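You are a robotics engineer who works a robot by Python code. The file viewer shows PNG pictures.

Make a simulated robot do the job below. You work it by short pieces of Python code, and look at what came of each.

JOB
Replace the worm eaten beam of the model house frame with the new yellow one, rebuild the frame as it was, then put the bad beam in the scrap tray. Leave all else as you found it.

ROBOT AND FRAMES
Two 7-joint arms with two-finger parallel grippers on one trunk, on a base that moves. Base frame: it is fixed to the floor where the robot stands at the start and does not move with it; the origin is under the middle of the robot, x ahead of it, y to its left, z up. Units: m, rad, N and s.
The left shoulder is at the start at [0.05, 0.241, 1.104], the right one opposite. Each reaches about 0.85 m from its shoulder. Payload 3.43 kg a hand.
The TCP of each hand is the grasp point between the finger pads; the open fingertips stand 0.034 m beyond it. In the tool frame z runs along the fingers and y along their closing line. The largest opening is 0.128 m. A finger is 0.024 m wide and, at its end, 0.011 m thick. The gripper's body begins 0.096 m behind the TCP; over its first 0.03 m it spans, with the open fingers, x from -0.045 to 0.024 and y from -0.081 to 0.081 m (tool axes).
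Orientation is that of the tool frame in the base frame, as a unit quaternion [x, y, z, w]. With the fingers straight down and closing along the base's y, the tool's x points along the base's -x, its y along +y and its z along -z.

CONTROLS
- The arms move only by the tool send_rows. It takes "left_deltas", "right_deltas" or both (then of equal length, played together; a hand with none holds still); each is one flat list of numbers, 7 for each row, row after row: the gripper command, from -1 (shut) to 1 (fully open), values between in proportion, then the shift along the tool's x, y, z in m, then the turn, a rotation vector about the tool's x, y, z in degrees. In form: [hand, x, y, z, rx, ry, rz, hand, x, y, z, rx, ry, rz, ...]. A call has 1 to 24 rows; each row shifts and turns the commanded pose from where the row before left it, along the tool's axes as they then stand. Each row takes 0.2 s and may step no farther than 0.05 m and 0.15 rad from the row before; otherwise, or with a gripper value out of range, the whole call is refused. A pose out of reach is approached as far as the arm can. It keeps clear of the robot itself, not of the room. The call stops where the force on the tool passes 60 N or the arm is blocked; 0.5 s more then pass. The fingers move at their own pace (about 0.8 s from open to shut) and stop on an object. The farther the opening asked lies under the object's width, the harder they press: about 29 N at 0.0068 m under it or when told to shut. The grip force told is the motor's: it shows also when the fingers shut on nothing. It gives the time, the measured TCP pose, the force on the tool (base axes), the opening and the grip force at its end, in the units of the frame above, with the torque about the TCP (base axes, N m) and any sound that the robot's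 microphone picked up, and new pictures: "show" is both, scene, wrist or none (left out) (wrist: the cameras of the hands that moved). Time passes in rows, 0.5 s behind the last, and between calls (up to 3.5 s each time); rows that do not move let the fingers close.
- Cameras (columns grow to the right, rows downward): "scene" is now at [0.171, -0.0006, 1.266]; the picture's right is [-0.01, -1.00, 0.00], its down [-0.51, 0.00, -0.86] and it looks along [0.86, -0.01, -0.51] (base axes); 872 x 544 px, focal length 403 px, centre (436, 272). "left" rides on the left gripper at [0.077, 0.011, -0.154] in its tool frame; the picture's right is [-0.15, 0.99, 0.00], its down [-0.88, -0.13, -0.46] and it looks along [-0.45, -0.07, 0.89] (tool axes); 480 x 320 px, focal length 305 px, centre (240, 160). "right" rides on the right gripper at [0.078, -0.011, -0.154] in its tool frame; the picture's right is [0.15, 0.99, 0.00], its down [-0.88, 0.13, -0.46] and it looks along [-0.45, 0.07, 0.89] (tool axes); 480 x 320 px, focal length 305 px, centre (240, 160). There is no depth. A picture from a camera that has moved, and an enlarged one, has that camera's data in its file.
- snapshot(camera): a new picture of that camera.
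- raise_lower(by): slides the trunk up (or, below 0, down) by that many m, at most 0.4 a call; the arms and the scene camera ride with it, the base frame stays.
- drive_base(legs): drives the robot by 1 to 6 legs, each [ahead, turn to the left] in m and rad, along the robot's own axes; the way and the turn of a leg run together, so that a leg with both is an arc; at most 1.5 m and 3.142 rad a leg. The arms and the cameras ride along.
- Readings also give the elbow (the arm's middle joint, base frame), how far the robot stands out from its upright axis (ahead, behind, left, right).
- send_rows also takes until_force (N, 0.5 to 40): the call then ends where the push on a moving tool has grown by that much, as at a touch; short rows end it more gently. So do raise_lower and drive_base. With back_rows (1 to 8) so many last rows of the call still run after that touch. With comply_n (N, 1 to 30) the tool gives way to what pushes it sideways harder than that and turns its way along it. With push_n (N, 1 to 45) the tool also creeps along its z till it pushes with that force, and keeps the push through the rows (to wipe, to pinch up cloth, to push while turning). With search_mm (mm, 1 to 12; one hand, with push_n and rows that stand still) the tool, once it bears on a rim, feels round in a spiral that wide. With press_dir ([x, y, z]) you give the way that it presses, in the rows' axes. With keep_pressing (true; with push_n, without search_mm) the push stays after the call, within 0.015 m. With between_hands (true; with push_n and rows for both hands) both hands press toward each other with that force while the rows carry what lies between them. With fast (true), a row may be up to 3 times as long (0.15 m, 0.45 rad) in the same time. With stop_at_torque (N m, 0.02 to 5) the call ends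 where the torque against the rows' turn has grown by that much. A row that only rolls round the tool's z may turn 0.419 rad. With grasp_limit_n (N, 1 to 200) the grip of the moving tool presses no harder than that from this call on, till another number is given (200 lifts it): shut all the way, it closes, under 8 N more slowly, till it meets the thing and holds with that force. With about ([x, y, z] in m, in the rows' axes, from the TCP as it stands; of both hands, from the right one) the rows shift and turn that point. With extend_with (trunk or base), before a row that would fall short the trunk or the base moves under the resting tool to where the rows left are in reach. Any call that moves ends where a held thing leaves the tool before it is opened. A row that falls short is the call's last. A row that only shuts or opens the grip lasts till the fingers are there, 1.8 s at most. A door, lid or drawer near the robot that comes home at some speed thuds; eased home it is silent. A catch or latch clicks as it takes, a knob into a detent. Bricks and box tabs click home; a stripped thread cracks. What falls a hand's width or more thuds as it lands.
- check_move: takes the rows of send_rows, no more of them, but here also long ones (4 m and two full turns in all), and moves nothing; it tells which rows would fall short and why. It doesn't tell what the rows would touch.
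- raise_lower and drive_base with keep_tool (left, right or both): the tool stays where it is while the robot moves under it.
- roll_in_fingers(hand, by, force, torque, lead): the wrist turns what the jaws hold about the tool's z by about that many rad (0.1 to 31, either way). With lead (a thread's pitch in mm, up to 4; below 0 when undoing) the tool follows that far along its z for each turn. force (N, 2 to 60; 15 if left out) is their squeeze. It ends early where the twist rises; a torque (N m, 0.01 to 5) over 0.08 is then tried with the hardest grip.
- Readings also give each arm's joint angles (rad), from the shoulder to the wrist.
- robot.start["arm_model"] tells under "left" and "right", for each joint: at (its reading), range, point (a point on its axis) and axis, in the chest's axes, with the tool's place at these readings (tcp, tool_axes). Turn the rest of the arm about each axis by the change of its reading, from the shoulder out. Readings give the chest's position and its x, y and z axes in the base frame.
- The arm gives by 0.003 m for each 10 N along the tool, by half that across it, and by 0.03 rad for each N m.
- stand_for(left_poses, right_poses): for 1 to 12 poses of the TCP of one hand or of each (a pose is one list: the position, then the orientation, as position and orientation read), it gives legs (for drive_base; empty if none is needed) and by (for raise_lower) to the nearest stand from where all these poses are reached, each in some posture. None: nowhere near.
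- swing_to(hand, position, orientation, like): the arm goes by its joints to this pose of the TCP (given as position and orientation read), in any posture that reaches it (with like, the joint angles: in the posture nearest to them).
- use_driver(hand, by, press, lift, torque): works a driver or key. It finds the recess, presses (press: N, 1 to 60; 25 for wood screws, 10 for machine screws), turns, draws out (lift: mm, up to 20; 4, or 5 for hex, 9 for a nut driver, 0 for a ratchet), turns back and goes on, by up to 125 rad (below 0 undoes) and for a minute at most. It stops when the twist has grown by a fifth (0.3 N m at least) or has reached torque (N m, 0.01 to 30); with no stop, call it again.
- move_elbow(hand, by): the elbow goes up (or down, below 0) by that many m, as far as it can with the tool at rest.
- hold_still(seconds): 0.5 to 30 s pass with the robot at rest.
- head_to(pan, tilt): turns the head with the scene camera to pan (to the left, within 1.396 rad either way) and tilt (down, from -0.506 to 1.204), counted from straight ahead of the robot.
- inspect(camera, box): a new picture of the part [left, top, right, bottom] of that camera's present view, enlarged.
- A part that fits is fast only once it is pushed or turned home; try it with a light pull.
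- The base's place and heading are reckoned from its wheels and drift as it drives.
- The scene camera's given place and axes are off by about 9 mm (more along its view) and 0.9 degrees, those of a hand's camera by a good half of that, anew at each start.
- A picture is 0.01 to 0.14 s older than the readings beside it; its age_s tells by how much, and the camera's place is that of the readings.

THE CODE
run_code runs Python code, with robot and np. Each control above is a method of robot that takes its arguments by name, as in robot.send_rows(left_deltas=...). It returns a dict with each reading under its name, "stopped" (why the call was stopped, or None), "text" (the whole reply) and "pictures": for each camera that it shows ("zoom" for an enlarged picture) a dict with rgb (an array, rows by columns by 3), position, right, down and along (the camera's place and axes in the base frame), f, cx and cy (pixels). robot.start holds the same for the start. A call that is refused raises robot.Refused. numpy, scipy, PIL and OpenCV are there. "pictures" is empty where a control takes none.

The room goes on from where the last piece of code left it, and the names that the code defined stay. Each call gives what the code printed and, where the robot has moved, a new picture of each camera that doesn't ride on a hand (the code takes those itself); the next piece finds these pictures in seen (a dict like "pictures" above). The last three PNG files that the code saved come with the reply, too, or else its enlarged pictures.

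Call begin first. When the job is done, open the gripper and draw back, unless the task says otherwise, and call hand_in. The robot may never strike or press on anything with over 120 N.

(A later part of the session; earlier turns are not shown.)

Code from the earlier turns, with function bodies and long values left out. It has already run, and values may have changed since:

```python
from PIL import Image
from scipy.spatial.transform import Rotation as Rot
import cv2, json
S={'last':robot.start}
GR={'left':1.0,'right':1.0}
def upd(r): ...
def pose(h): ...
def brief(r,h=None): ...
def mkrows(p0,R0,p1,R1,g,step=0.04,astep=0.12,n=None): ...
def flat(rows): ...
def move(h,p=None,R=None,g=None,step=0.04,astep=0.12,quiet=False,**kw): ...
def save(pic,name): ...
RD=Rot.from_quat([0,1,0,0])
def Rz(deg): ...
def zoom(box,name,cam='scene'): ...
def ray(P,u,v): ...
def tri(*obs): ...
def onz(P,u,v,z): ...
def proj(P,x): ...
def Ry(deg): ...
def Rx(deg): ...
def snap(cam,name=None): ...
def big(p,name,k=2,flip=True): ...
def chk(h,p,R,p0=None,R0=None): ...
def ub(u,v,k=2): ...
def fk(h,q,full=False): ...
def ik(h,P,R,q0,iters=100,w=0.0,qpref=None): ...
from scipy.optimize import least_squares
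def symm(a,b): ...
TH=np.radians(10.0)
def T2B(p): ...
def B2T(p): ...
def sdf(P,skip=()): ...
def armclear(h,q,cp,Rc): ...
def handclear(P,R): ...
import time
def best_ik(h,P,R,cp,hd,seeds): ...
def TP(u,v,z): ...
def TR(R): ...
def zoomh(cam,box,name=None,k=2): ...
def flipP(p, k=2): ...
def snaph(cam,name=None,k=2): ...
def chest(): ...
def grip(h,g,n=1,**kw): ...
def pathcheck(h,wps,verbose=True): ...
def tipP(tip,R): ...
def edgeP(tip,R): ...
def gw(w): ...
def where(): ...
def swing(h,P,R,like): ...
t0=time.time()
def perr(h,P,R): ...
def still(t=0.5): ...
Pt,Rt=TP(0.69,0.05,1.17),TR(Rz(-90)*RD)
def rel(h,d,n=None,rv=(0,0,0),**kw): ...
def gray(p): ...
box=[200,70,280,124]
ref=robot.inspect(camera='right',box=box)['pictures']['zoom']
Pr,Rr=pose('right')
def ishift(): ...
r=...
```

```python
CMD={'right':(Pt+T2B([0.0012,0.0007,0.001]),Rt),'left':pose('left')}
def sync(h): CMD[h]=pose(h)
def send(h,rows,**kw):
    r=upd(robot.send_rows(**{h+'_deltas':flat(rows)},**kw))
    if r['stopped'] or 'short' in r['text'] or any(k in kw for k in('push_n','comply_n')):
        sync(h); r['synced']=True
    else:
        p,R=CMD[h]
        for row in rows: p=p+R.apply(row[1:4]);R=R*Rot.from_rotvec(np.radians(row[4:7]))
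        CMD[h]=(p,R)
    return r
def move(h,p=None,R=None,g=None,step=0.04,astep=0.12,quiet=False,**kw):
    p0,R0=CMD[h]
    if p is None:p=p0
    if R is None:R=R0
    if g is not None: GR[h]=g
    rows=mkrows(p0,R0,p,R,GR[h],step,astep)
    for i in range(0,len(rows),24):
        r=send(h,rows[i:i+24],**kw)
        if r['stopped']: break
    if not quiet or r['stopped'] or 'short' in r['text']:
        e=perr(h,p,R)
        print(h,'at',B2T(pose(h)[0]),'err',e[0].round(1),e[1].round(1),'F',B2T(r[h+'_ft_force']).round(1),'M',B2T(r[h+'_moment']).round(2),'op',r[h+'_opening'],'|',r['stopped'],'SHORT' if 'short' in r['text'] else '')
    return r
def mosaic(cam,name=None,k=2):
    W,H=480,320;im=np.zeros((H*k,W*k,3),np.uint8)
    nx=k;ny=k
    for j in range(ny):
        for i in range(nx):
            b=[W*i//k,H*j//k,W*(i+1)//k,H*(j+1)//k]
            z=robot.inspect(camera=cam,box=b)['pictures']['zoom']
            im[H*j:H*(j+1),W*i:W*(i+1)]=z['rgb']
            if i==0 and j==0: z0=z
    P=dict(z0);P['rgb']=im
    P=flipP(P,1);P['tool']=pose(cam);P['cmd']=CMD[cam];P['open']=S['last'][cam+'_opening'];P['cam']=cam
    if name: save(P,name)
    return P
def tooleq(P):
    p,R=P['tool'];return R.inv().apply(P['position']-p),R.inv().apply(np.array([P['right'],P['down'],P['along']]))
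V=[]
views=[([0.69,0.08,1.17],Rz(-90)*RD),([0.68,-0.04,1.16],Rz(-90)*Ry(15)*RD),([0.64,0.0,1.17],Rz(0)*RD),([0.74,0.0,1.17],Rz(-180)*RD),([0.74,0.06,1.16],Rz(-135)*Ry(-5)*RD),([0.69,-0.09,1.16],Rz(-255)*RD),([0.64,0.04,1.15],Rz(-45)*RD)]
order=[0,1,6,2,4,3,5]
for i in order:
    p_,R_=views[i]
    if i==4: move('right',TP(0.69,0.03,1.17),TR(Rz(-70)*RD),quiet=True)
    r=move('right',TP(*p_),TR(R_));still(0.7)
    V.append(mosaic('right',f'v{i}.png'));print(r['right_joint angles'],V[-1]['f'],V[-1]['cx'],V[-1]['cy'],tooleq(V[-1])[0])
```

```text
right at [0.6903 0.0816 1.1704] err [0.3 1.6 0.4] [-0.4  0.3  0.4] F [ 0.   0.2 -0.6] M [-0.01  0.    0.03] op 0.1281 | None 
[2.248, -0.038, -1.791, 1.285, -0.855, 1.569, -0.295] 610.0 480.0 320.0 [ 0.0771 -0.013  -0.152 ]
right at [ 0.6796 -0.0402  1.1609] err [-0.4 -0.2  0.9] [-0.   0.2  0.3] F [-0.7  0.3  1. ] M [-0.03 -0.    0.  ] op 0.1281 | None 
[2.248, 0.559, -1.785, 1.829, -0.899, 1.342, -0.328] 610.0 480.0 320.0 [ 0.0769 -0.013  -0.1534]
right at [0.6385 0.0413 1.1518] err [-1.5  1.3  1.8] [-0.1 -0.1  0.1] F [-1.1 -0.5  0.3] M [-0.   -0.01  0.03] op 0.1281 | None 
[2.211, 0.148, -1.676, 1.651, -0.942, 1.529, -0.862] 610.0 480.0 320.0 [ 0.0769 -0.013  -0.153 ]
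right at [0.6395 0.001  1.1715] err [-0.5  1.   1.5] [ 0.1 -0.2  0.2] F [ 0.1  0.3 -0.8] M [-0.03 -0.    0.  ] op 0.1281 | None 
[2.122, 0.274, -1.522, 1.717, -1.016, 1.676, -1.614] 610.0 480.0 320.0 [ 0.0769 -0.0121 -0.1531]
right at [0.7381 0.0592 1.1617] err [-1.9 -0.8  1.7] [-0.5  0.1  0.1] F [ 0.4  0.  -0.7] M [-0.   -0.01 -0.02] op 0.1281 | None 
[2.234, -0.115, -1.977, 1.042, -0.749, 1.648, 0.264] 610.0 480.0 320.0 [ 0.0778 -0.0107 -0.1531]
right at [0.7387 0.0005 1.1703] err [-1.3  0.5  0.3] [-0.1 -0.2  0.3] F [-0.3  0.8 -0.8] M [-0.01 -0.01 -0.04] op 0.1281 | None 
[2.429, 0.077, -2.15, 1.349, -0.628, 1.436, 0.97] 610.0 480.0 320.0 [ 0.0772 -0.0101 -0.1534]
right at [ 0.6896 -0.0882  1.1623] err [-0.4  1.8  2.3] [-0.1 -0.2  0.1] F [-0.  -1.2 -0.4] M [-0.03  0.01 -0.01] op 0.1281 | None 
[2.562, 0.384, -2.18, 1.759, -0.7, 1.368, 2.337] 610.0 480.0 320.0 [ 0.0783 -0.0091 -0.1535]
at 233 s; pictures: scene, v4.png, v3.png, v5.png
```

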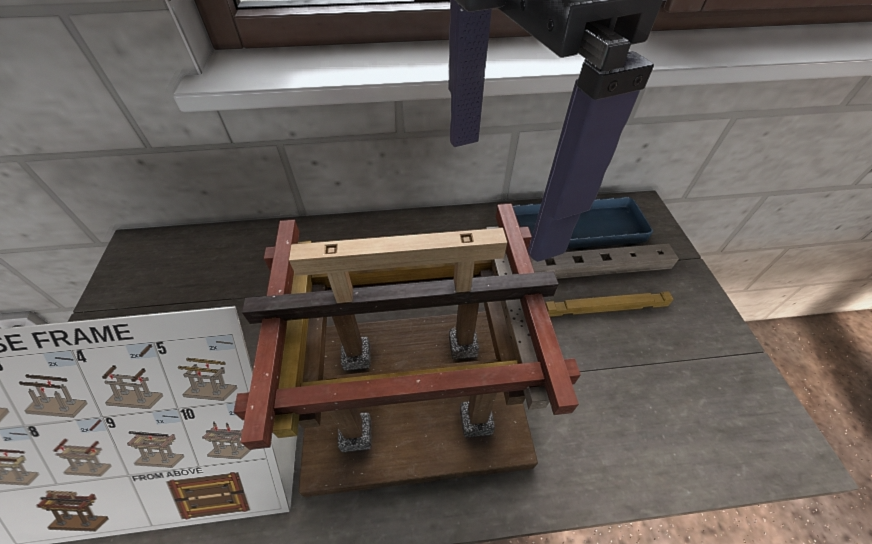

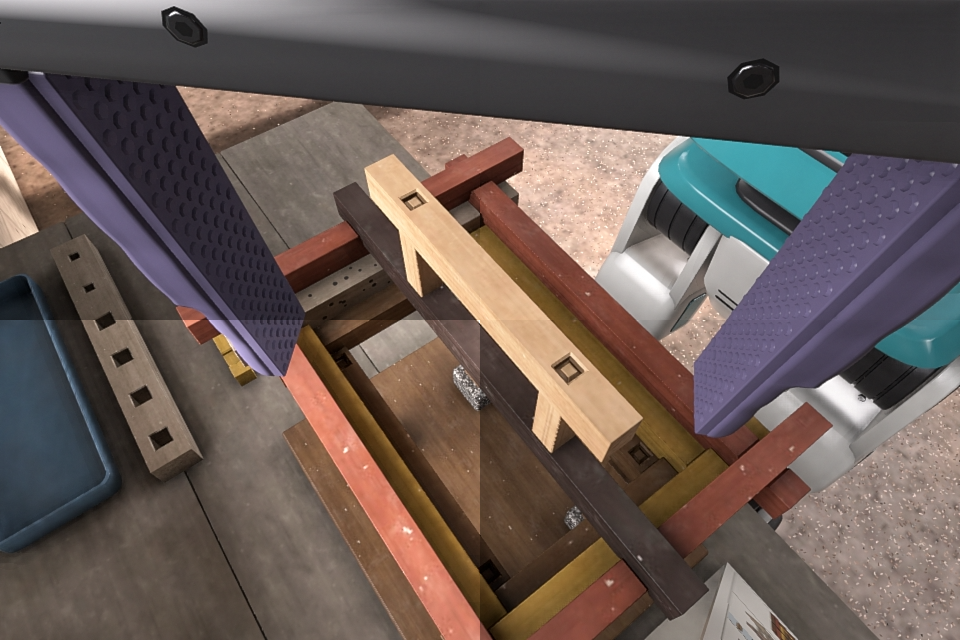

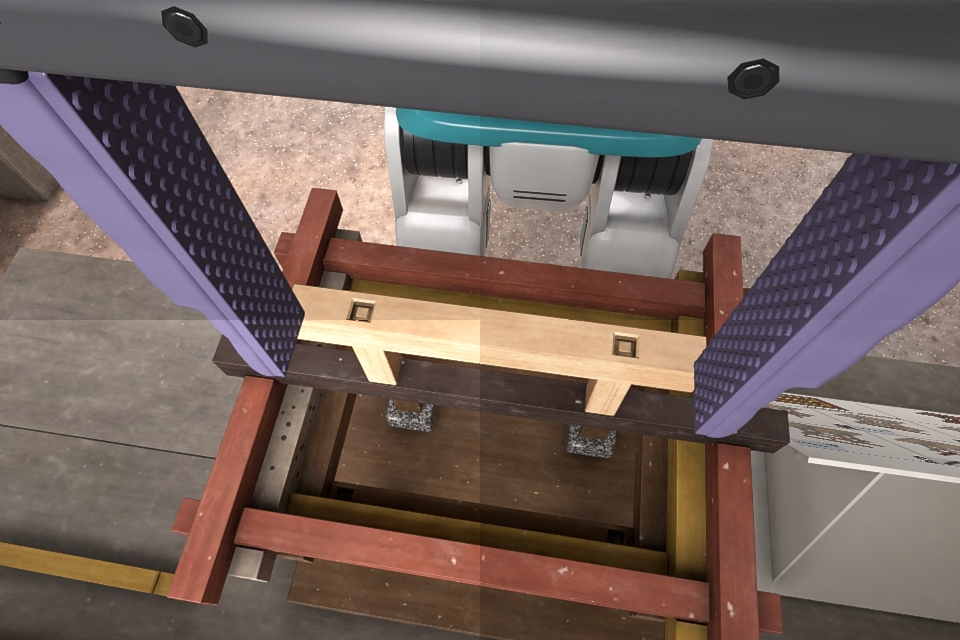

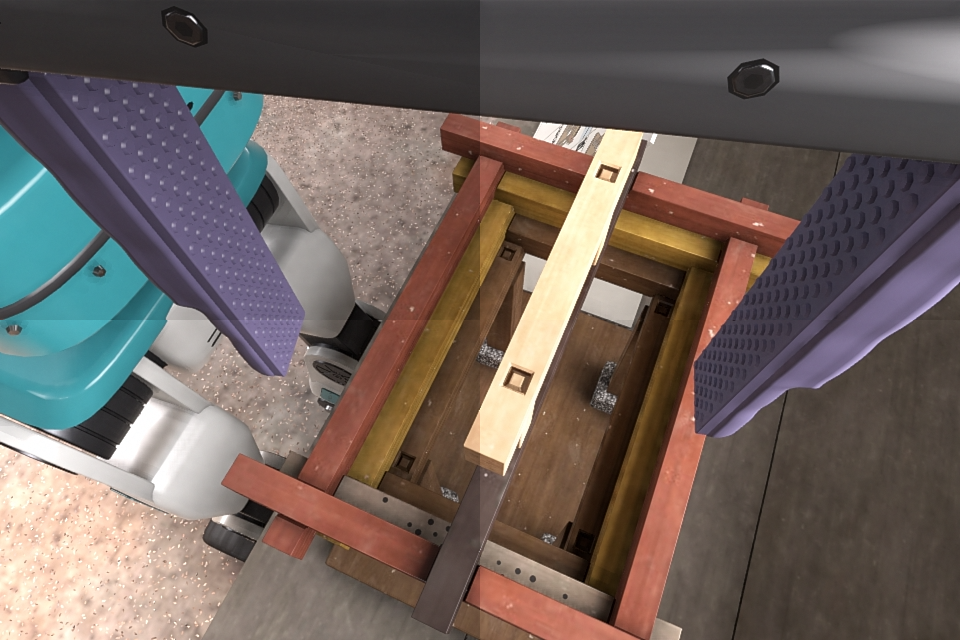

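View /workdir/runs/start0/v0.png

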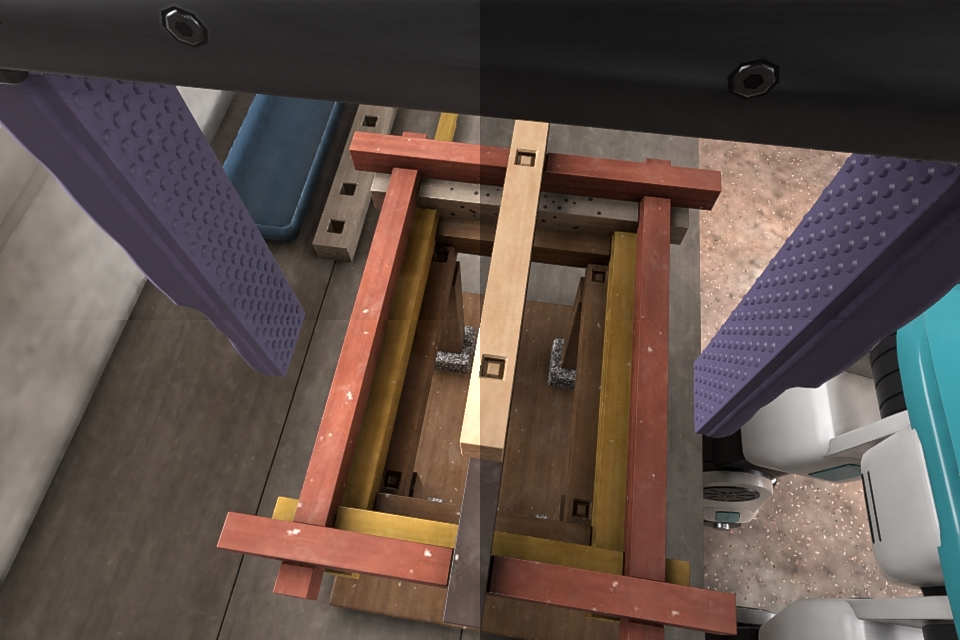

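View /workdir/runs/start0/v1.png

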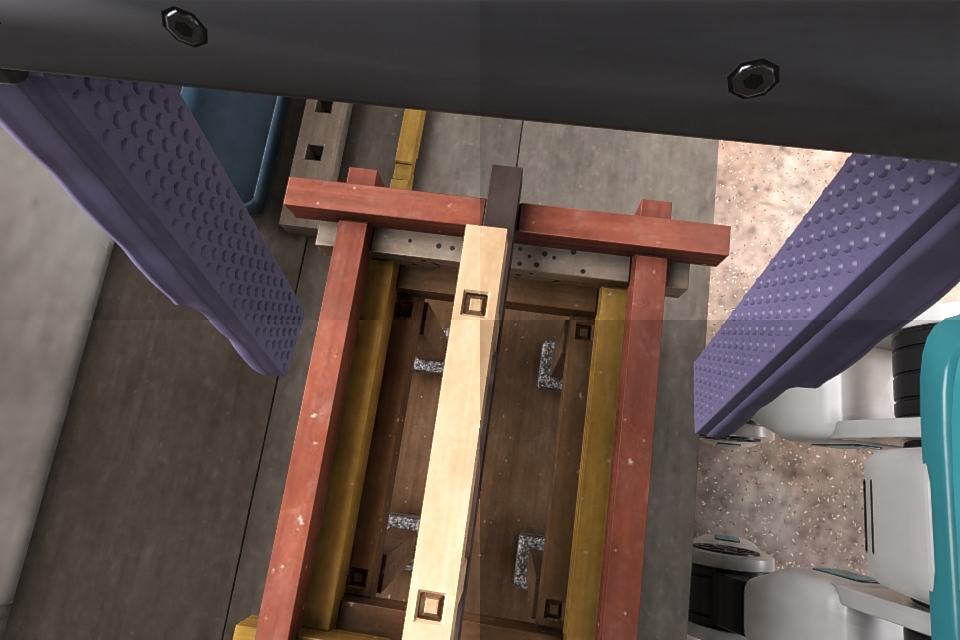

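View /workdir/runs/start0/v2.png

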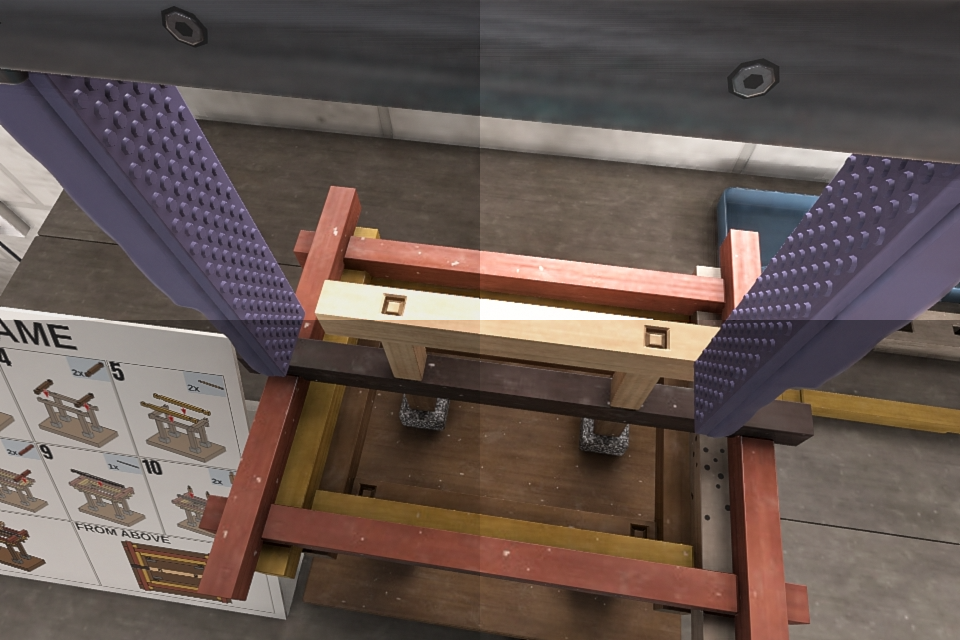

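View /workdir/runs/start0/v6.png

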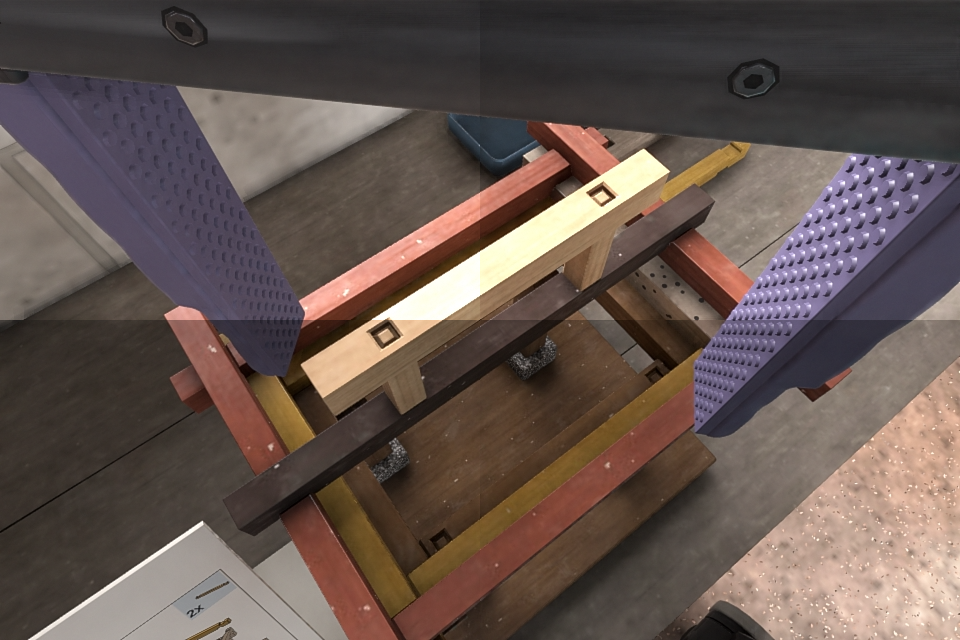

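```python
VV={i:V[k] for k,i in enumerate(order)}
# point names: (part, sx, sy) sx=+1 back, sy=+1 left
obs={
0:[('hole',0,-1,526,158),('hole',0,1,492,367),('ridge',1,1,460,442),('ridge',-1,1,503,447),('sR',1,-1,355,132),('sR',1,1,349,148),('sR',-1,-1,721,171),('sR',-1,1,721,191),('sL',1,-1,227,512),('sL',1,1,217,546),('sL',-1,-1,735,593),('sL',-1,1,737,635),('lB',1,1,275,591),('lB',-1,1,310,597),('lB',1,-1,404,132),('lB',-1,-1,426,134),('lF',1,-1,647,159),('lF',-1,-1,671,161)],
1:[('hole',0,-1,475,303),('hole',0,1,431,605),('ridge',1,-1,466,225),('ridge',-1,-1,507,228),('blk',1,-1,493,165),('blk',-1,-1,523,168),('sR',1,-1,289,177),('sR',1,1,284,199),('sR',-1,-1,730,226),('sR',-1,1,730,254),('lB',1,-1,350,167),('lB',-1,-1,378,170),('lF',1,-1,642,200),('lF',-1,-1,672,203)],
2:[('hole',0,1,394,304),('hole',0,-1,656,337),('ridge',1,1,325,281),('ridge',-1,1,317,311),('sL',1,1,330,186),('sL',1,-1,355,188),('sL',-1,1,198,592),('sL',-1,-1,232,597),('sR',1,1,731,230),('sR',1,-1,758,232),('blk',1,-1,811,404),('blk',-1,-1,814,434),('lF',1,-1,807,586),('lF',-1,-1,810,620),('lF',1,1,207,496),('lF',-1,1,198,527),('lB',1,1,299,230),('lB',-1,1,294,251)],
6:[('hole',0,1,385,333),('hole',0,-1,601,194),('ridge',1,1,301,363),('ridge',-1,1,323,397),('ridge',1,-1,646,149),('ridge',-1,-1,669,174),('blk',1,1,222,499),('blk',-1,1,240,528),('blk',1,-1,696,183),('blk',-1,-1,715,201),('sL',1,1,165,313)],
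4:[('hole',0,-1,414,201),('hole',0,1,568,368),('ridge',1,-1,364,168),('ridge',-1,-1,393,154),('ridge',1,1,610,441),('ridge',-1,1,642,417),('blk',1,-1,333,191),('blk',-1,-1,355,181),('blk',1,1,677,619),('blk',-1,1,707,591),('sL',-1,-1,808,402),('sL',-1,1,833,425),('sR',-1,-1,508,136),('sR',-1,1,523,149)],
3:[('hole',0,-1,363,311),('hole',0,1,626,346),('sR',-1,-1,312,188),('sR',-1,1,337,190),('sR',1,-1,166,598),('sR',1,1,201,603),('sL',-1,-1,712,234),('sL',-1,1,741,236),('blk',-1,1,787,411),('blk',1,1,790,444),('lB',-1,-1,182,498),('lB',1,-1,172,530),('lB',-1,1,780,594),('lB',1,1,781,633)],
5:[('hole',0,1,608,173),('hole',0,-1,518,379),('ridge',-1,-1,464,447),('ridge',1,-1,505,463),('sR',-1,1,240,453),('sR',-1,-1,221,484),('blk',-1,-1,413,620),('blk',1,-1,447,633),('sL',-1,1,449,114),('sL',-1,-1,441,129)]}
t_nom=np.mean([tooleq(v)[0] for v in V],0);A_nom=np.mean([tooleq(v)[1] for v in V],0)
Rc_nom=Rot.from_matrix(A_nom.T)
print(t_nom,[np.round((Rc_nom.inv()*Rot.from_matrix(tooleq(v)[1].T)).magnitude()*57.3,2) for v in V])
def camof(P,he,dp=np.zeros(6)):
    p,R=P['tool'];R=Rot.from_rotvec(dp[3:])*R;p=p+dp[:3]
    M=(R*Rot.from_rotvec(he[3:6])*Rc_nom).as_matrix()
    Q=dict(P);Q.update(position=p+R.apply(t_nom+he[:3]),right=M[:,0],down=M[:,1],along=M[:,2]);return Q
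def projN(P,X):
    d=np.atleast_2d(X)-P['position'];z=d@P['along']
    return np.c_[P['cx']+P['f']*(d@P['right'])/z,P['cy']+P['f']*(d@P['down'])/z]
names=['u0','v0','yaw','w','zr','Lr','yh','zb','Lb','zs','Ls','ys','zl','Ll','xl']
x0=np.array([0.694,0,0,0.018,1.065,0.095,0.06,0.99,0.165,0.975,0.135,0.135,0.96,0.165,0.095])
def mpt(m,part,sx,sy):
    w=m['w']/2
    if part=='hole': q=[0,sy*m['yh'],m['zr']]
    elif part=='ridge': q=[sx*w,sy*m['Lr'],m['zr']]
    elif part=='blk': q=[sx*w,sy*m['Lb'],m['zb']]
    elif part in('sR','sL'): q=[sx*m['Ls'],(1 if part=='sL' else -1)*m['ys']+sy*w,m['zs']]
    else: q=[(1 if part=='lB' else -1)*m['xl']+sx*w,sy*m['Ll'],m['zl']]
    return T2B(Rot.from_rotvec([0,0,m['yaw']]).apply(q)+[m['u0'],m['v0'],0])
def res(x):
    m=dict(zip(names,x[:15]));he=x[15:21];out=[he[:3]/0.005,he[3:]/0.01]
    for k,i in enumerate(obs):
        dp=x[21+6*k:27+6*k];Q=camof(VV[i],he,dp);out+=[dp[:3]/0.0006,dp[3:]/0.0012]
        X=np.array([mpt(m,*o[:3]) for o in obs[i]]);out.append(((projN(Q,X)-0.5-np.array([o[3:] for o in obs[i]]))/1.0).ravel())
    return np.concatenate(out)
s=least_squares(res,np.r_[x0,np.zeros(6+6*7)],loss='soft_l1',x_scale=0.001)
M=dict(zip(names,s.x[:15]));HE=s.x[15:21]
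print({k:round(v,4) for k,v in M.items()},np.degrees(M['yaw']));print('HE',HE[:3]*1000,np.degrees(HE[3:]),np.sqrt(np.mean(s.fun**2)))
cov=np.linalg.inv(s.jac.T@s.jac);print(np.sqrt(np.diag(cov))[:21]*1000)
print((s.x[21:].reshape(-1,6)*[1000,1000,1000,57.3,57.3,57.3]).round(2))
Image.fromarray(VV[0]['rgb'][:8,:8]).save('a.png')
```

```text
[ 0.0773 -0.0116 -0.1531] [np.float64(0.24), np.float64(0.16), np.float64(0.11), np.float64(0.08), np.float64(0.16), np.float64(0.19), np.float64(0.1)]
{'u0': np.float64(0.6925), 'v0': np.float64(-0.0061), 'yaw': np.float64(0.0051), 'w': np.float64(0.0175), 'zr': np.float64(1.0754), 'Lr': np.float64(0.0955), 'yh': np.float64(0.0604), 'zb': np.float64(1.0023), 'Lb': np.float64(0.1616), 'zs': np.float64(0.9908), 'Ls': np.float64(0.1312), 'ys': np.float64(0.1364), 'zl': np.float64(0.9788), 'Ll': np.float64(0.1611), 'xl': np.float64(0.0909)} 0.29452091213342585
HE [-0.8094  0.9234  0.5763] [-0.8158 -0.0794 -0.2841] 0.9614468228726936
[0.3199 0.3162 6.0831 0.227  2.8597 0.8453 0.5498 2.6677 1.4449 2.6556 1.1699 1.2004 2.6656 1.4385 0.8267 1.3063 0.8948 4.2639 1.1162 1.6304 6.0878]
[[-0.37  0.24 -0.08  0.01  0.02  0.09]
 [ 0.19  0.19  0.04  0.   -0.02 -0.03]
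 [ 0.26  0.04 -0.33 -0.01 -0.01 -0.1 ]
 [ 0.21 -0.92 -0.12  0.   -0.    0.06]
 [-0.01  0.52 -0.64  0.02  0.02  0.03]
 [ 0.05 -0.32  0.51 -0.   -0.01 -0.06]
 [-0.41 -0.05  0.89 -0.    0.04 -0.01]]
at 233 s; pictures: a.png
```

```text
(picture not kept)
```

```python
from scipy.ndimage import map_coordinates, gaussian_filter
import pickle
# extra right-hand views (other heights / tilts)
for p_,R_ in [([0.69,-0.20,1.10],Rz(-255)*Ry(-10)*RD),([0.70,-0.16,1.27],Rz(-200)*Ry(10)*RD),([0.72,-0.22,1.12],Rz(-150)*Rx(20)*RD),([0.68,-0.02,1.13],Rz(-90)*RD),([0.66,0.02,1.26],Rz(-70)*Ry(20)*RD)]:
    pathcheck('right',[(TP(*p_),TR(R_))]);print(chk('right',TP(*p_),TR(R_),*CMD['right']))
    r=move('right',TP(*p_),TR(R_));still(0.7)
    V.append(mosaic('right',f'v{len(V)}.png'))
```

```text
to [ 0.69 -0.2   1.1 ] arm 0.138 ridge hand 0.132 ridge ikerr 0.0000 [ 2.54  0.82 -2.36  1.96 -0.85  1.28  2.14]
every row is in reach
right at [ 0.6903 -0.1997  1.1022] err [0.3 0.3 2.2] [-0.3 -0.   0.2] F [-0.1  0.2 -0.4] M [-0.04 -0.   -0.01] op 0.1281 | None 
to [ 0.7  -0.16  1.27] arm 0.159 ridge hand 0.154 ridge ikerr 0.0000 [ 2.55  0.6  -1.87  1.66 -0.94  1.76  1.38]
every row is in reach
right at [ 0.6991 -0.159   1.272 ] err [-0.9  1.   2. ] [-0.2  0.   0.2] F [-0.2  0.2  0.3] M [0.   0.02 0.  ] op 0.1281 | None 
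to [ 0.72 -0.22  1.12] arm 0.142 ridge hand 0.116 ridge ikerr 0.0000 [ 2.29  0.7  -1.96  1.97 -1.32  1.68  0.65]
every row is in reach
right at [ 0.7195 -0.2212  1.1208] err [-0.5 -1.2  0.8] [-0.   0.1  0.5] F [-0.3  0.6 -1. ] M [0.   0.02 0.01] op 0.1281 | None 
to [ 0.68 -0.02  1.13] arm 0.147 ridge hand 0.122 ridge ikerr 0.0000 [ 2.08  0.33 -1.65  1.71 -1.08  1.59 -0.16]
every row is in reach
right at [ 0.679  -0.0195  1.1308] err [-1.   0.5  0.8] [-0.4  0.1  0.4] F [ 0.1 -0.   0.3] M [ 0.02  0.02 -0.03] op 0.1281 | None 
to [0.66 0.02 1.26] arm 0.179 ridge hand 0.171 ridge ikerr 0.0000 [ 2.1   0.35 -1.37  1.49 -0.88  1.66 -0.54]
every row is in reach
right at [0.6583 0.0192 1.262 ] err [-1.7 -0.8  2. ] [-0.4 -0.1  0.5] F [-0.  -0.6  0.4] M [0.02 0.03 0.  ] op 0.1281 | None
at 245 s; pictures: scene, v9.png, v10.png, v11.png
```

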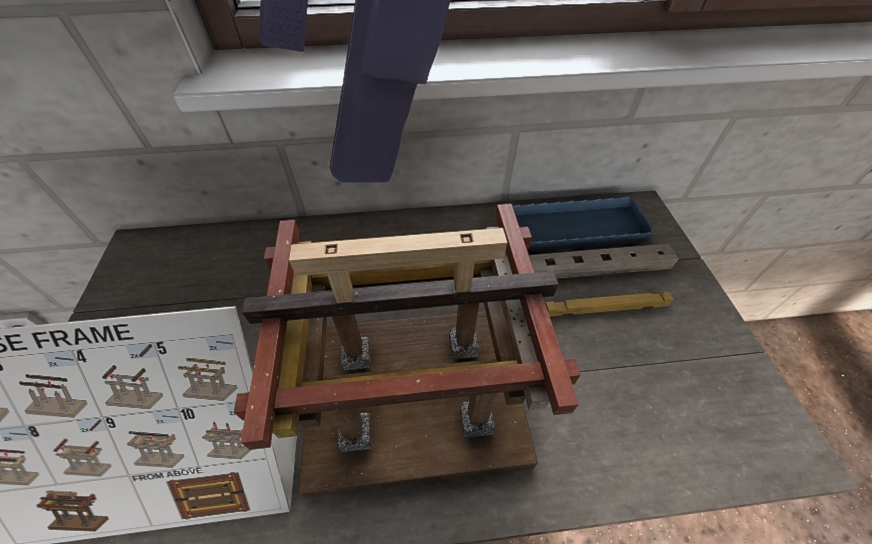

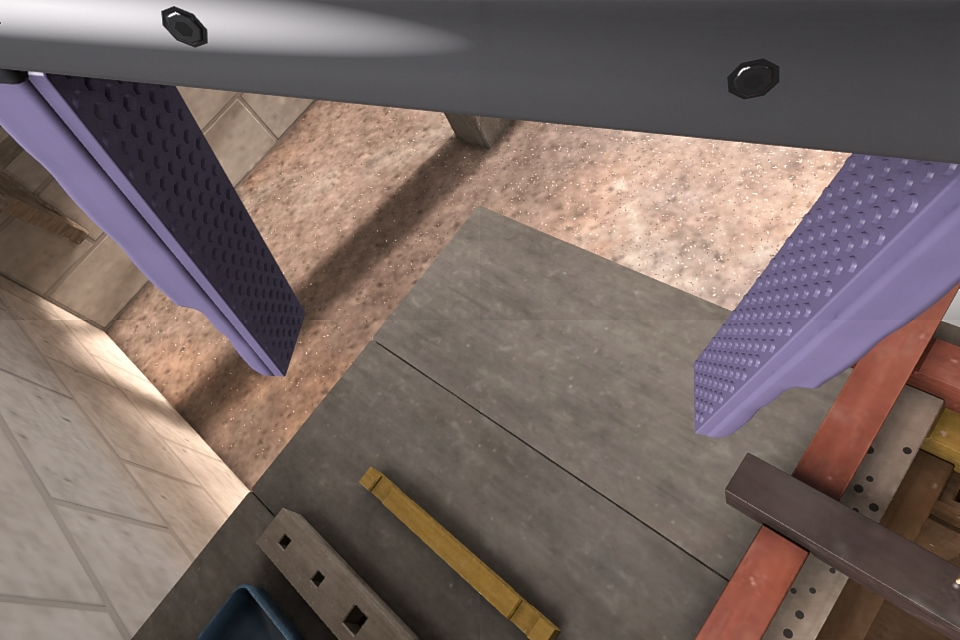

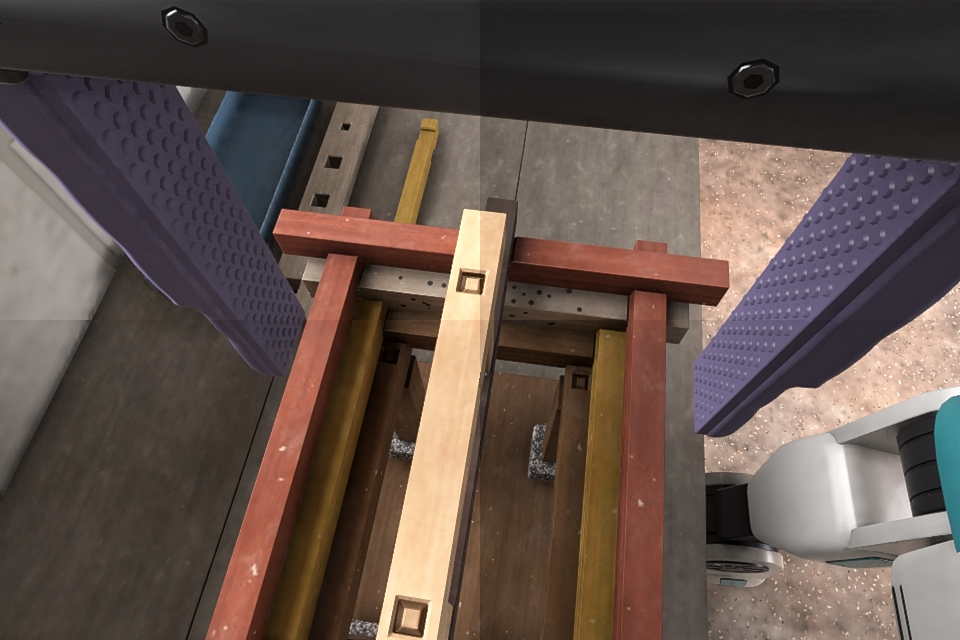

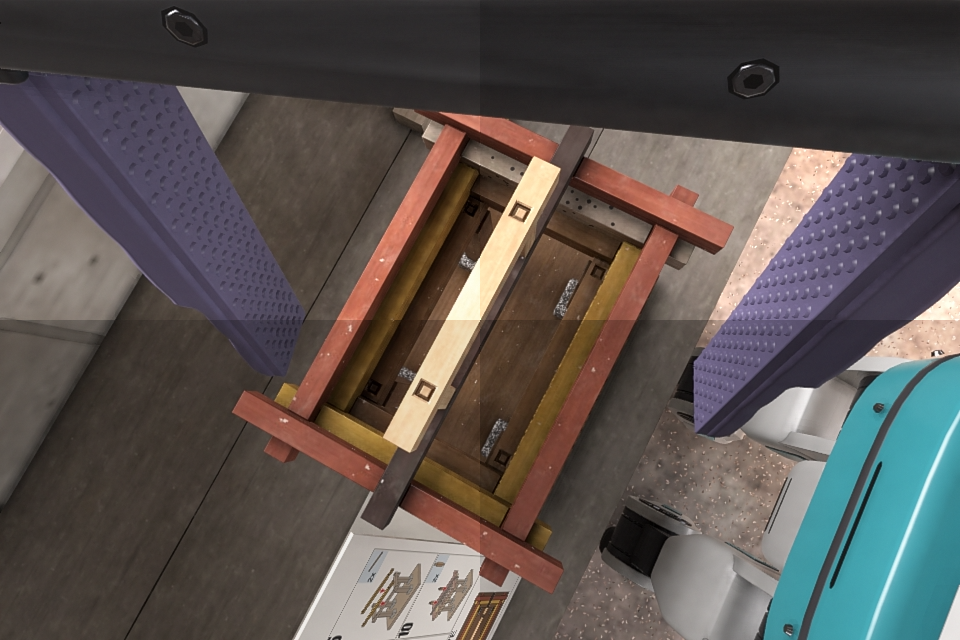

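```python
def part(R,t,L,w,h,tn=(),bn=()): return dict(R=R,t=np.array(t,float),L=L,w=w,h=h,tn=list(tn),bn=list(bn))
def loc(pt,abc): return pt['R'].apply(abc*np.array([pt['L'],pt['w']/2,pt['h']]))+pt['t']
def samples(pt,ds=0.004):
    A=[];Tn=[];L=pt['L']
    xs=np.arange(-L+0.003,L-0.002,ds)
    for c,ns in((0,pt['tn']),(-1,pt['bn'])):
        xx=[x for x in xs if all(abs(x-n)>0.014 for n in ns)]
        for b in(-1,1):
            for x in xx: A.append([x/L,b,c]);Tn.append([1,0,0])
    for a in(-1,1):
        for c in(0,-1):
            for b in np.linspace(-0.65,0.65,7): A.append([a,b,c]);Tn.append([0,1,0])
        for b in(-1,1):
            for c in np.linspace(-0.8,-0.2,5): A.append([a,b,c]);Tn.append([0,0,1])
    return np.array(A,float),np.array(Tn,float)
def rayhit(o,X,R,t,lo,hi):
    ol=R.inv().apply(o-t);Xl=R.inv().apply(X-t);d=Xl-ol;d[np.abs(d)<1e-12]=1e-12
    t1=(lo-ol)/d;t2=(hi-ol)/d
    tn=np.minimum(t1,t2).max(1);tf=np.maximum(t1,t2).min(1)
    return (tn<tf)&(tn<1)&(tf>0)
def gripboxes(P):
    if 'tool' not in P: return []
    p,R=P['tool'];o=P['open']/2
    bs=[([-0.05,-0.12,-0.2],[0.029,0.12,-0.092])]
    for s_ in(-1,1):
        for (x,y0,y1,z0,z1) in[(0.0145,-0.0012,0.013,0.0,0.036),(0.016,-0.0012,0.024,-0.1,0.008)]:
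            ys=sorted([s_*(o+y0),s_*(o+y1)]);bs.append(([-x,ys[0],z0],[x,ys[1],z1]))
    return [(R,p,np.array(a),np.array(b)) for a,b in bs]
def visible(P,X,scene,own):
    v=np.ones(len(X),bool);o=np.array(P['position'])
    for n,pt in scene.items():
        e=0.0002 if n==own else -0.0009
        v&=~rayhit(o,X,pt['R'],pt['t'],np.array([-pt['L']+e,-pt['w']/2+e,-pt['h']+e]),np.array([pt['L']-e,pt['w']/2-e,-e]))
    for R,t,lo,hi in gripboxes(P)+P.get('occ',[]): v&=~rayhit(o,X,R,t,lo,hi)
    return v
def logim(P):
    if '_log' not in P: P['_log']=gaussian_filter(np.sqrt(P['rgb'].astype(np.float32)+8),(0.7,0.7,0))
    return P['_log']
def measure(P,Q,scene,names,rad=5,ds=0.004,thr=0.10):
    im=logim(P);H,W=im.shape[:2];out={}
    for n in names:
        pt=scene[n];A,Tn=samples(pt,ds);X=loc(pt,A);uv=projN(Q,X)
        ok=visible(Q,X,scene,n)&(((X-Q['position'])@Q['along'])>0.03)&(uv[:,0]>rad+5)&(uv[:,0]<W-rad-5)&(uv[:,1]>rad+5)&(uv[:,1]<H-rad-5)
        if ok.sum()==0: continue
        A,Tn,X,uv=A[ok],Tn[ok],X[ok],uv[ok]
        t=projN(Q,X+pt['R'].apply(Tn)*0.001)-uv;tl=np.linalg.norm(t,axis=1);t/=tl[:,None];nn=np.c_[-t[:,1],t[:,0]]
        ss=np.arange(-rad-1,rad+1.01,0.5);ts=np.arange(-2,2.1,1)
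        G=uv[:,None,None,:]+ss[None,:,None,None]*nn[:,None,None,:]+ts[None,None,:,None]*t[:,None,None,:]-0.5
        prof=np.stack([map_coordinates(im[...,c],[G[...,1],G[...,0]],order=1,mode='nearest').mean(2) for c in range(3)],-1)
        g=np.linalg.norm(prof[:,2:]-prof[:,:-2],axis=2);sg=ss[1:-1]
        pk=(g[:,1:-1]>=g[:,:-2])&(g[:,1:-1]>=g[:,2:])
        sc=np.where(pk,np.sqrt(g[:,1:-1])*np.exp(-0.5*(sg[1:-1]/(0.7*rad))**2),0)
        i=sc.argmax(1)+1;r_=np.arange(len(i));a,b,c=g[r_,i-1],g[r_,i],g[r_,i+1]
        off=sg[i]+0.5*0.5*(a-c)/np.minimum(a-2*b+c,-1e-6)
        e=uv+off[:,None]*nn
        good=(sc.max(1)>0)&(b>thr)&(tl>0.35*Q['f']*0.001/np.linalg.norm(X-Q['position'],axis=1))
        if P.get('tiles',True) and W>900: good&=(np.abs((e[:,0]+240)%480-240)>3.5)&(np.abs((e[:,1]+160)%320-160)>3.5)
        if good.sum(): out[n]=(A[good],nn[good],(e*nn).sum(1)[good],np.minimum(1,b[good]/0.5))
    return out
def eres(Q,scene,ms):
    o=[np.zeros(0)]
    for n,(A,nn,d,w) in ms.items(): o.append(((projN(Q,loc(scene[n],A))*nn).sum(1)-d)*w)
    return np.concatenate(o)
def draw(P,Q,scene,names,fn,crop=None,k=1):
    im=P['rgb'].copy()
    if k!=1: im=cv2.resize(im,None,fx=k,fy=k,interpolation=cv2.INTER_CUBIC)
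    for n in names:
        A,_=samples(scene[n],0.003);X=loc(scene[n],A);v=visible(Q,X,scene,n)
        for u in projN(Q,X[v])*k:
            if 0<=u[0]<im.shape[1] and 0<=u[1]<im.shape[0]: im[int(u[1]),int(u[0])]=(0,255,0)
    if crop: im=im[crop[1]*k:crop[3]*k,crop[0]*k:crop[2]*k]
    Image.fromarray(im).save(fn)
PN=['ridge','blk','sR','sL','lF','lB','yR','yL','ylF','ylB']
D0=dict(u0=M['u0'],v0=M['v0'],yaw=0.0,w=0.018,h=0.024,z=0.9908,rise=0.012,dzr=0.0846,hr=0.026,Lr=M['Lr'],Lb=M['Lb'],Ls=M['Ls'],ys=M['ys'],Ll=M['Ll'],xl=M['xl'],Ly=0.117,yy=0.1145,Lyl=0.139,xyl=0.069)
def build(D,off=None):
    Rf=Rot.from_rotvec([0,0,TH+D['yaw']]);o=T2B([D['u0'],D['v0'],0]);z=D['z'];d=D['rise'];w,h=D['w'],D['h'];R9=Rz(90)
    def mk(R,x,y,zz,L,hh,tn=(),bn=()): return part(Rf*R,o+Rf.apply([x,y,zz]),L,w,hh,tn,bn)
    I=Rot.identity();pm=lambda a:(-a,a)
    sc={'ridge':mk(R9,0,0,z+D['dzr'],D['Lr'],D['hr']),'blk':mk(R9,0,0,z+d,D['Lb'],h,(),pm(D['ys'])),
     'sR':mk(I,0,-D['ys'],z,D['Ls'],h,(0,),pm(D['xl'])),'sL':mk(I,0,D['ys'],z,D['Ls'],h,(0,),pm(D['xl'])),
     'lF':mk(R9,-D['xl'],0,z-d,D['Ll'],h,pm(D['ys']),pm(D['yy'])),'lB':mk(R9,D['xl'],0,z-d,D['Ll'],h,pm(D['ys']),pm(D['yy'])),
     'yR':mk(I,0,-D['yy'],z-2*d,D['Ly'],h,pm(D['xl']),pm(D['xyl'])),'yL':mk(I,0,D['yy'],z-2*d,D['Ly'],h,pm(D['xl']),pm(D['xyl'])),
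     'ylF':mk(R9,-D['xyl'],0,z-3*d,D['Lyl'],h,pm(D['yy']),pm(D['yy']-0.023)),'ylB':mk(R9,D['xyl'],0,z-3*d,D['Lyl'],h,pm(D['yy']),pm(D['yy']-0.023))}
    for n,s_ in(('pL',1),('pR',-1)): sc[n]=part(Rf,o+Rf.apply([0,s_*0.0605,z+D['dzr']-D['hr']]),0.008,0.016,D['dzr']-D['hr']-d)
    if off is not None:
        for n,f in off.items():
            sc[n]['t']=sc[n]['t']+Rf.apply([f[0],f[1],0]);sc[n]['R']=Rot.from_rotvec([0,0,f[2]])*sc[n]['R']
    return sc
sc=build(D0)
draw(V[10],camof(V[10],HE),sc,PN,'a.png');draw(V[3],camof(V[3],HE),sc,PN,'b.png');draw(V[11],camof(V[11],HE),sc,PN,'c.png')
```

```text
at 245 s; pictures: a.png, b.png, c.png
```

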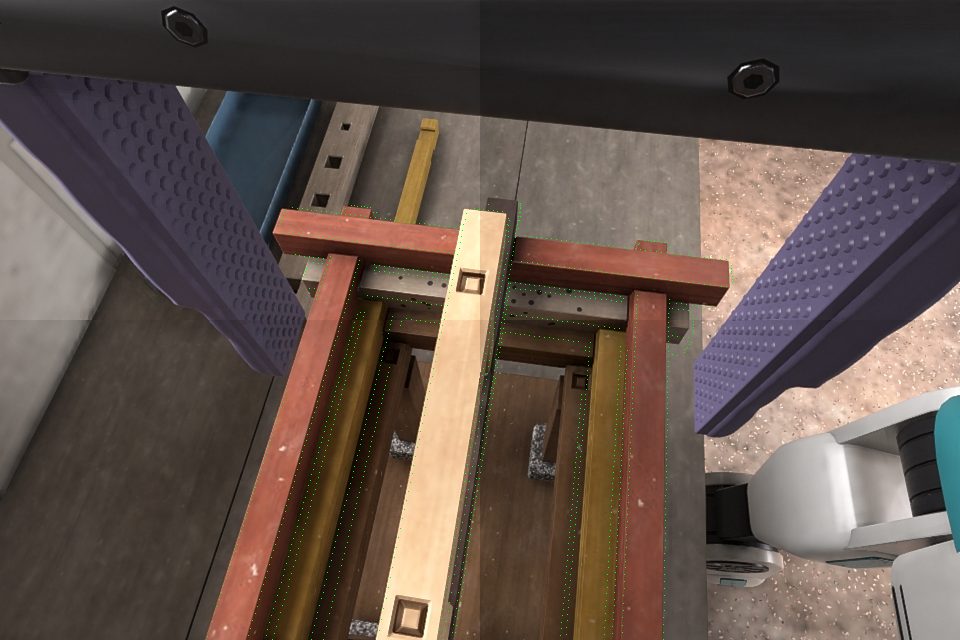

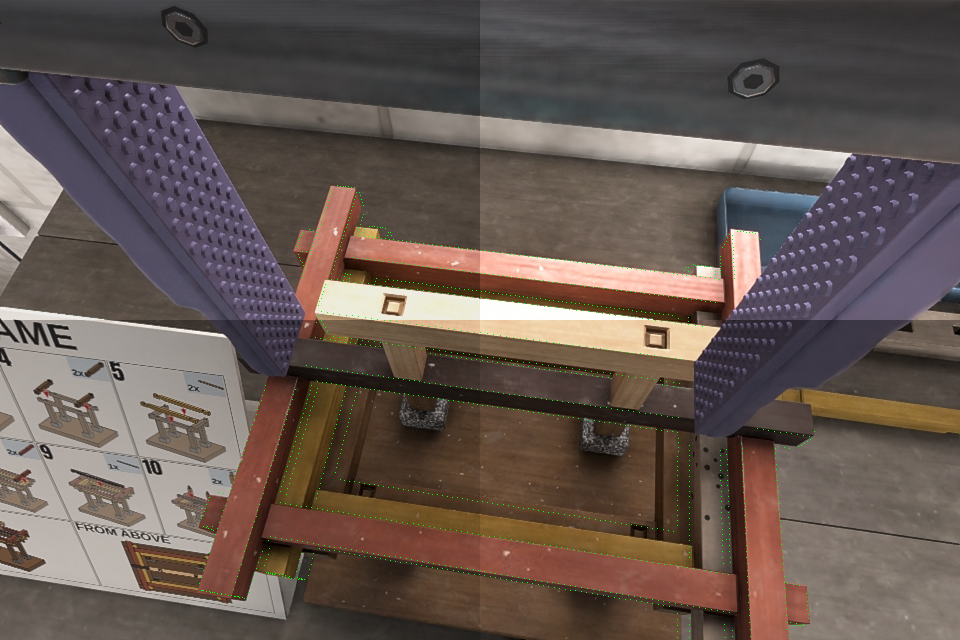

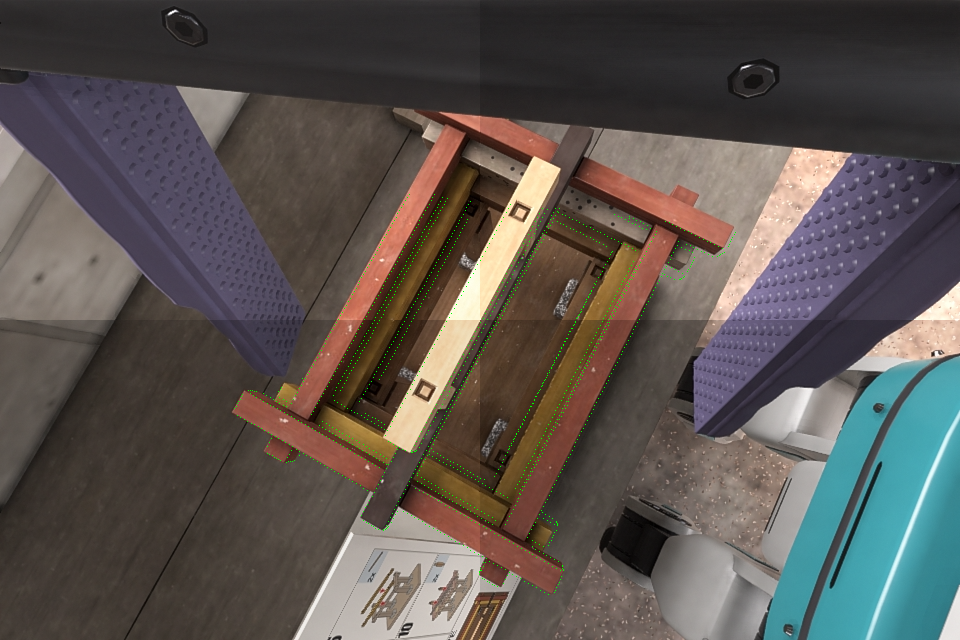

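```python
D0.update(yy=0.1178,xyl=0.0725,Ly=0.1155,Lyl=0.143,yaw=0.003)
DK=list(D0);nD=len(DK)
OFFN=['ridge','blk','sR','sL','lF','lB','yR','yL','ylF','ylB']
def gn(fun,x,iters=4,eps=1e-6,c=0.7):
    for it in range(iters):
        r,rob=fun(x);J=np.stack([(fun(x+eps*np.eye(len(x))[i])[0]-r)/eps for i in range(len(x))],1)
        for inner in range(6):
            dx=np.zeros(len(x)) if inner==0 else dx
            rr=r+J@dx;w=np.where(rob,1/(1+(rr/c)**2),1.0)*np.where(rob,0.15,1.0)
            Hh=J.T@(J*w[:,None]);dx=-np.linalg.solve(Hh+1e-9*np.eye(len(x)),J.T@(w*r))
        x=x+dx
    return x,np.linalg.inv(Hh+1e-9*np.eye(len(x)))
def unpack(x):
    D=dict(zip(DK,x[:nD]));he=x[nD:nD+6];of=x[nD+6:nD+6+30].reshape(10,3);dps=x[nD+36:].reshape(-1,6)
    return D,he,dict(zip(OFFN,of)),dps
x=np.r_[[D0[k] for k in DK],HE,np.zeros(30),np.zeros(6*len(V))];xi=x.copy()
t0=time.time()
for rad in (7,5,3,2):
    D,he,of,dps=unpack(x);sc=build(D,of)
    MS=[measure(P,camof(P,he,dps[k]),sc,PN,rad,ds=0.008) for k,P in enumerate(V)]
    def fun(x):
        D,he,of,dps=unpack(x);sc=build(D,of)
        pri=np.concatenate([(x[:nD]-xi[:nD])/0.01,he[:3]/0.005,he[3:]/0.01,(np.array(list(of.values()))/[0.0005,0.0005,0.003]).ravel(),(dps/([0.0006]*3+[0.0012]*3)).ravel()])
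        e=np.concatenate([eres(camof(P,he,dps[k]),sc,MS[k]) for k,P in enumerate(V)])
        return np.r_[pri,e],np.r_[np.zeros(len(pri),bool),np.ones(len(e),bool)]
    x,cov=gn(fun,x,iters=1,c=rad/4)
    r_,rob=fun(x);print(rad,np.median(np.abs(r_[rob])),rob.sum(),time.time()-t0)
D,HE,OF,dps=unpack(x);sd=np.sqrt(np.diag(cov))
print({k:(round(float(v),4),round(float(sd[i]*1000),2)) for i,(k,v) in enumerate(D.items())})
print('HE',HE[:3]*1000,np.degrees(HE[3:]),sd[nD:nD+6]*1000)
for n in OF: print(n,(OF[n]*[1000,1000,57.3]).round(2))
print((dps*[1000,1000,1000,57.3,57.3,57.3]).round(2))
SC0=build(D,OF)
draw(V[10],camof(V[10],HE,dps[10]),SC0,PN,'a.png');draw(V[3],camof(V[3],HE,dps[3]),SC0,PN,'b.png')
```

```text
7 0.41375055454454923 5083 2.526458740234375
5 0.2639710227995238 5749 4.4597227573394775
3 0.2145292346917671 5880 6.372164964675903
2 0.20489182402911865 5898 8.361006498336792
{'u0': (0.6923, 0.28), 'v0': (-0.0058, 0.3), 'yaw': (0.0034, 2.29), 'w': (0.018, 0.07), 'h': (0.0212, 0.21), 'z': (0.9891, 1.34), 'rise': (0.0121, 0.11), 'dzr': (0.0846, 0.38), 'hr': (0.0225, 0.46), 'Lr': (0.0952, 0.27), 'Lb': (0.1605, 0.39), 'Ls': (0.1305, 0.34), 'ys': (0.1354, 0.47), 'Ll': (0.1604, 0.39), 'xl': (0.0903, 0.41), 'Ly': (0.1154, 0.3), 'yy': (0.1204, 0.46), 'Lyl': (0.1452, 0.41), 'xyl': (0.0752, 0.4)}
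HE [-1.9213  0.9321  4.3017] [-0.7877 -0.0198 -0.1294] [0.5505 0.4348 1.2054 0.7705 1.1442 2.1396]
ridge [-0.13  0.04  0.01]
blk [0.01 0.04 0.01]
sR [0.06 0.02 0.  ]
sL [ 0.06  0.01 -0.04]
lF [-0.   -0.01  0.01]
lB [-0.01 -0.04 -0.02]
yR [ 0.07 -0.02  0.05]
yL [ 0.06 -0.02 -0.05]
ylF [-0.06 -0.07  0.02]
ylB [-0.05  0.05 -0.01]
[[-0.27  0.15 -0.34  0.    0.03  0.09]
 [ 0.3   0.12 -0.06  0.02 -0.06 -0.05]
 [ 0.46 -0.6  -0.06 -0.01 -0.03  0.02]
 [ 0.25  0.28 -0.33  0.01  0.01 -0.03]
 [ 0.35  0.48 -0.36  0.02  0.02  0.02]
 [ 0.06 -0.33  0.37 -0.03 -0.01 -0.03]
 [-0.55  0.12  0.53  0.01  0.03 -0.  ]
 [-0.4  -0.21 -0.14 -0.    0.01  0.01]
 [ 0.55  0.31  0.25  0.04 -0.04 -0.01]
 [ 0.03  0.17  0.    0.01 -0.   -0.01]
 [-0.5  -0.53  0.07 -0.03  0.02  0.01]
 [-0.29  0.03  0.07 -0.    0.03 -0.01]]
at 245 s; pictures: a.png, b.png
```

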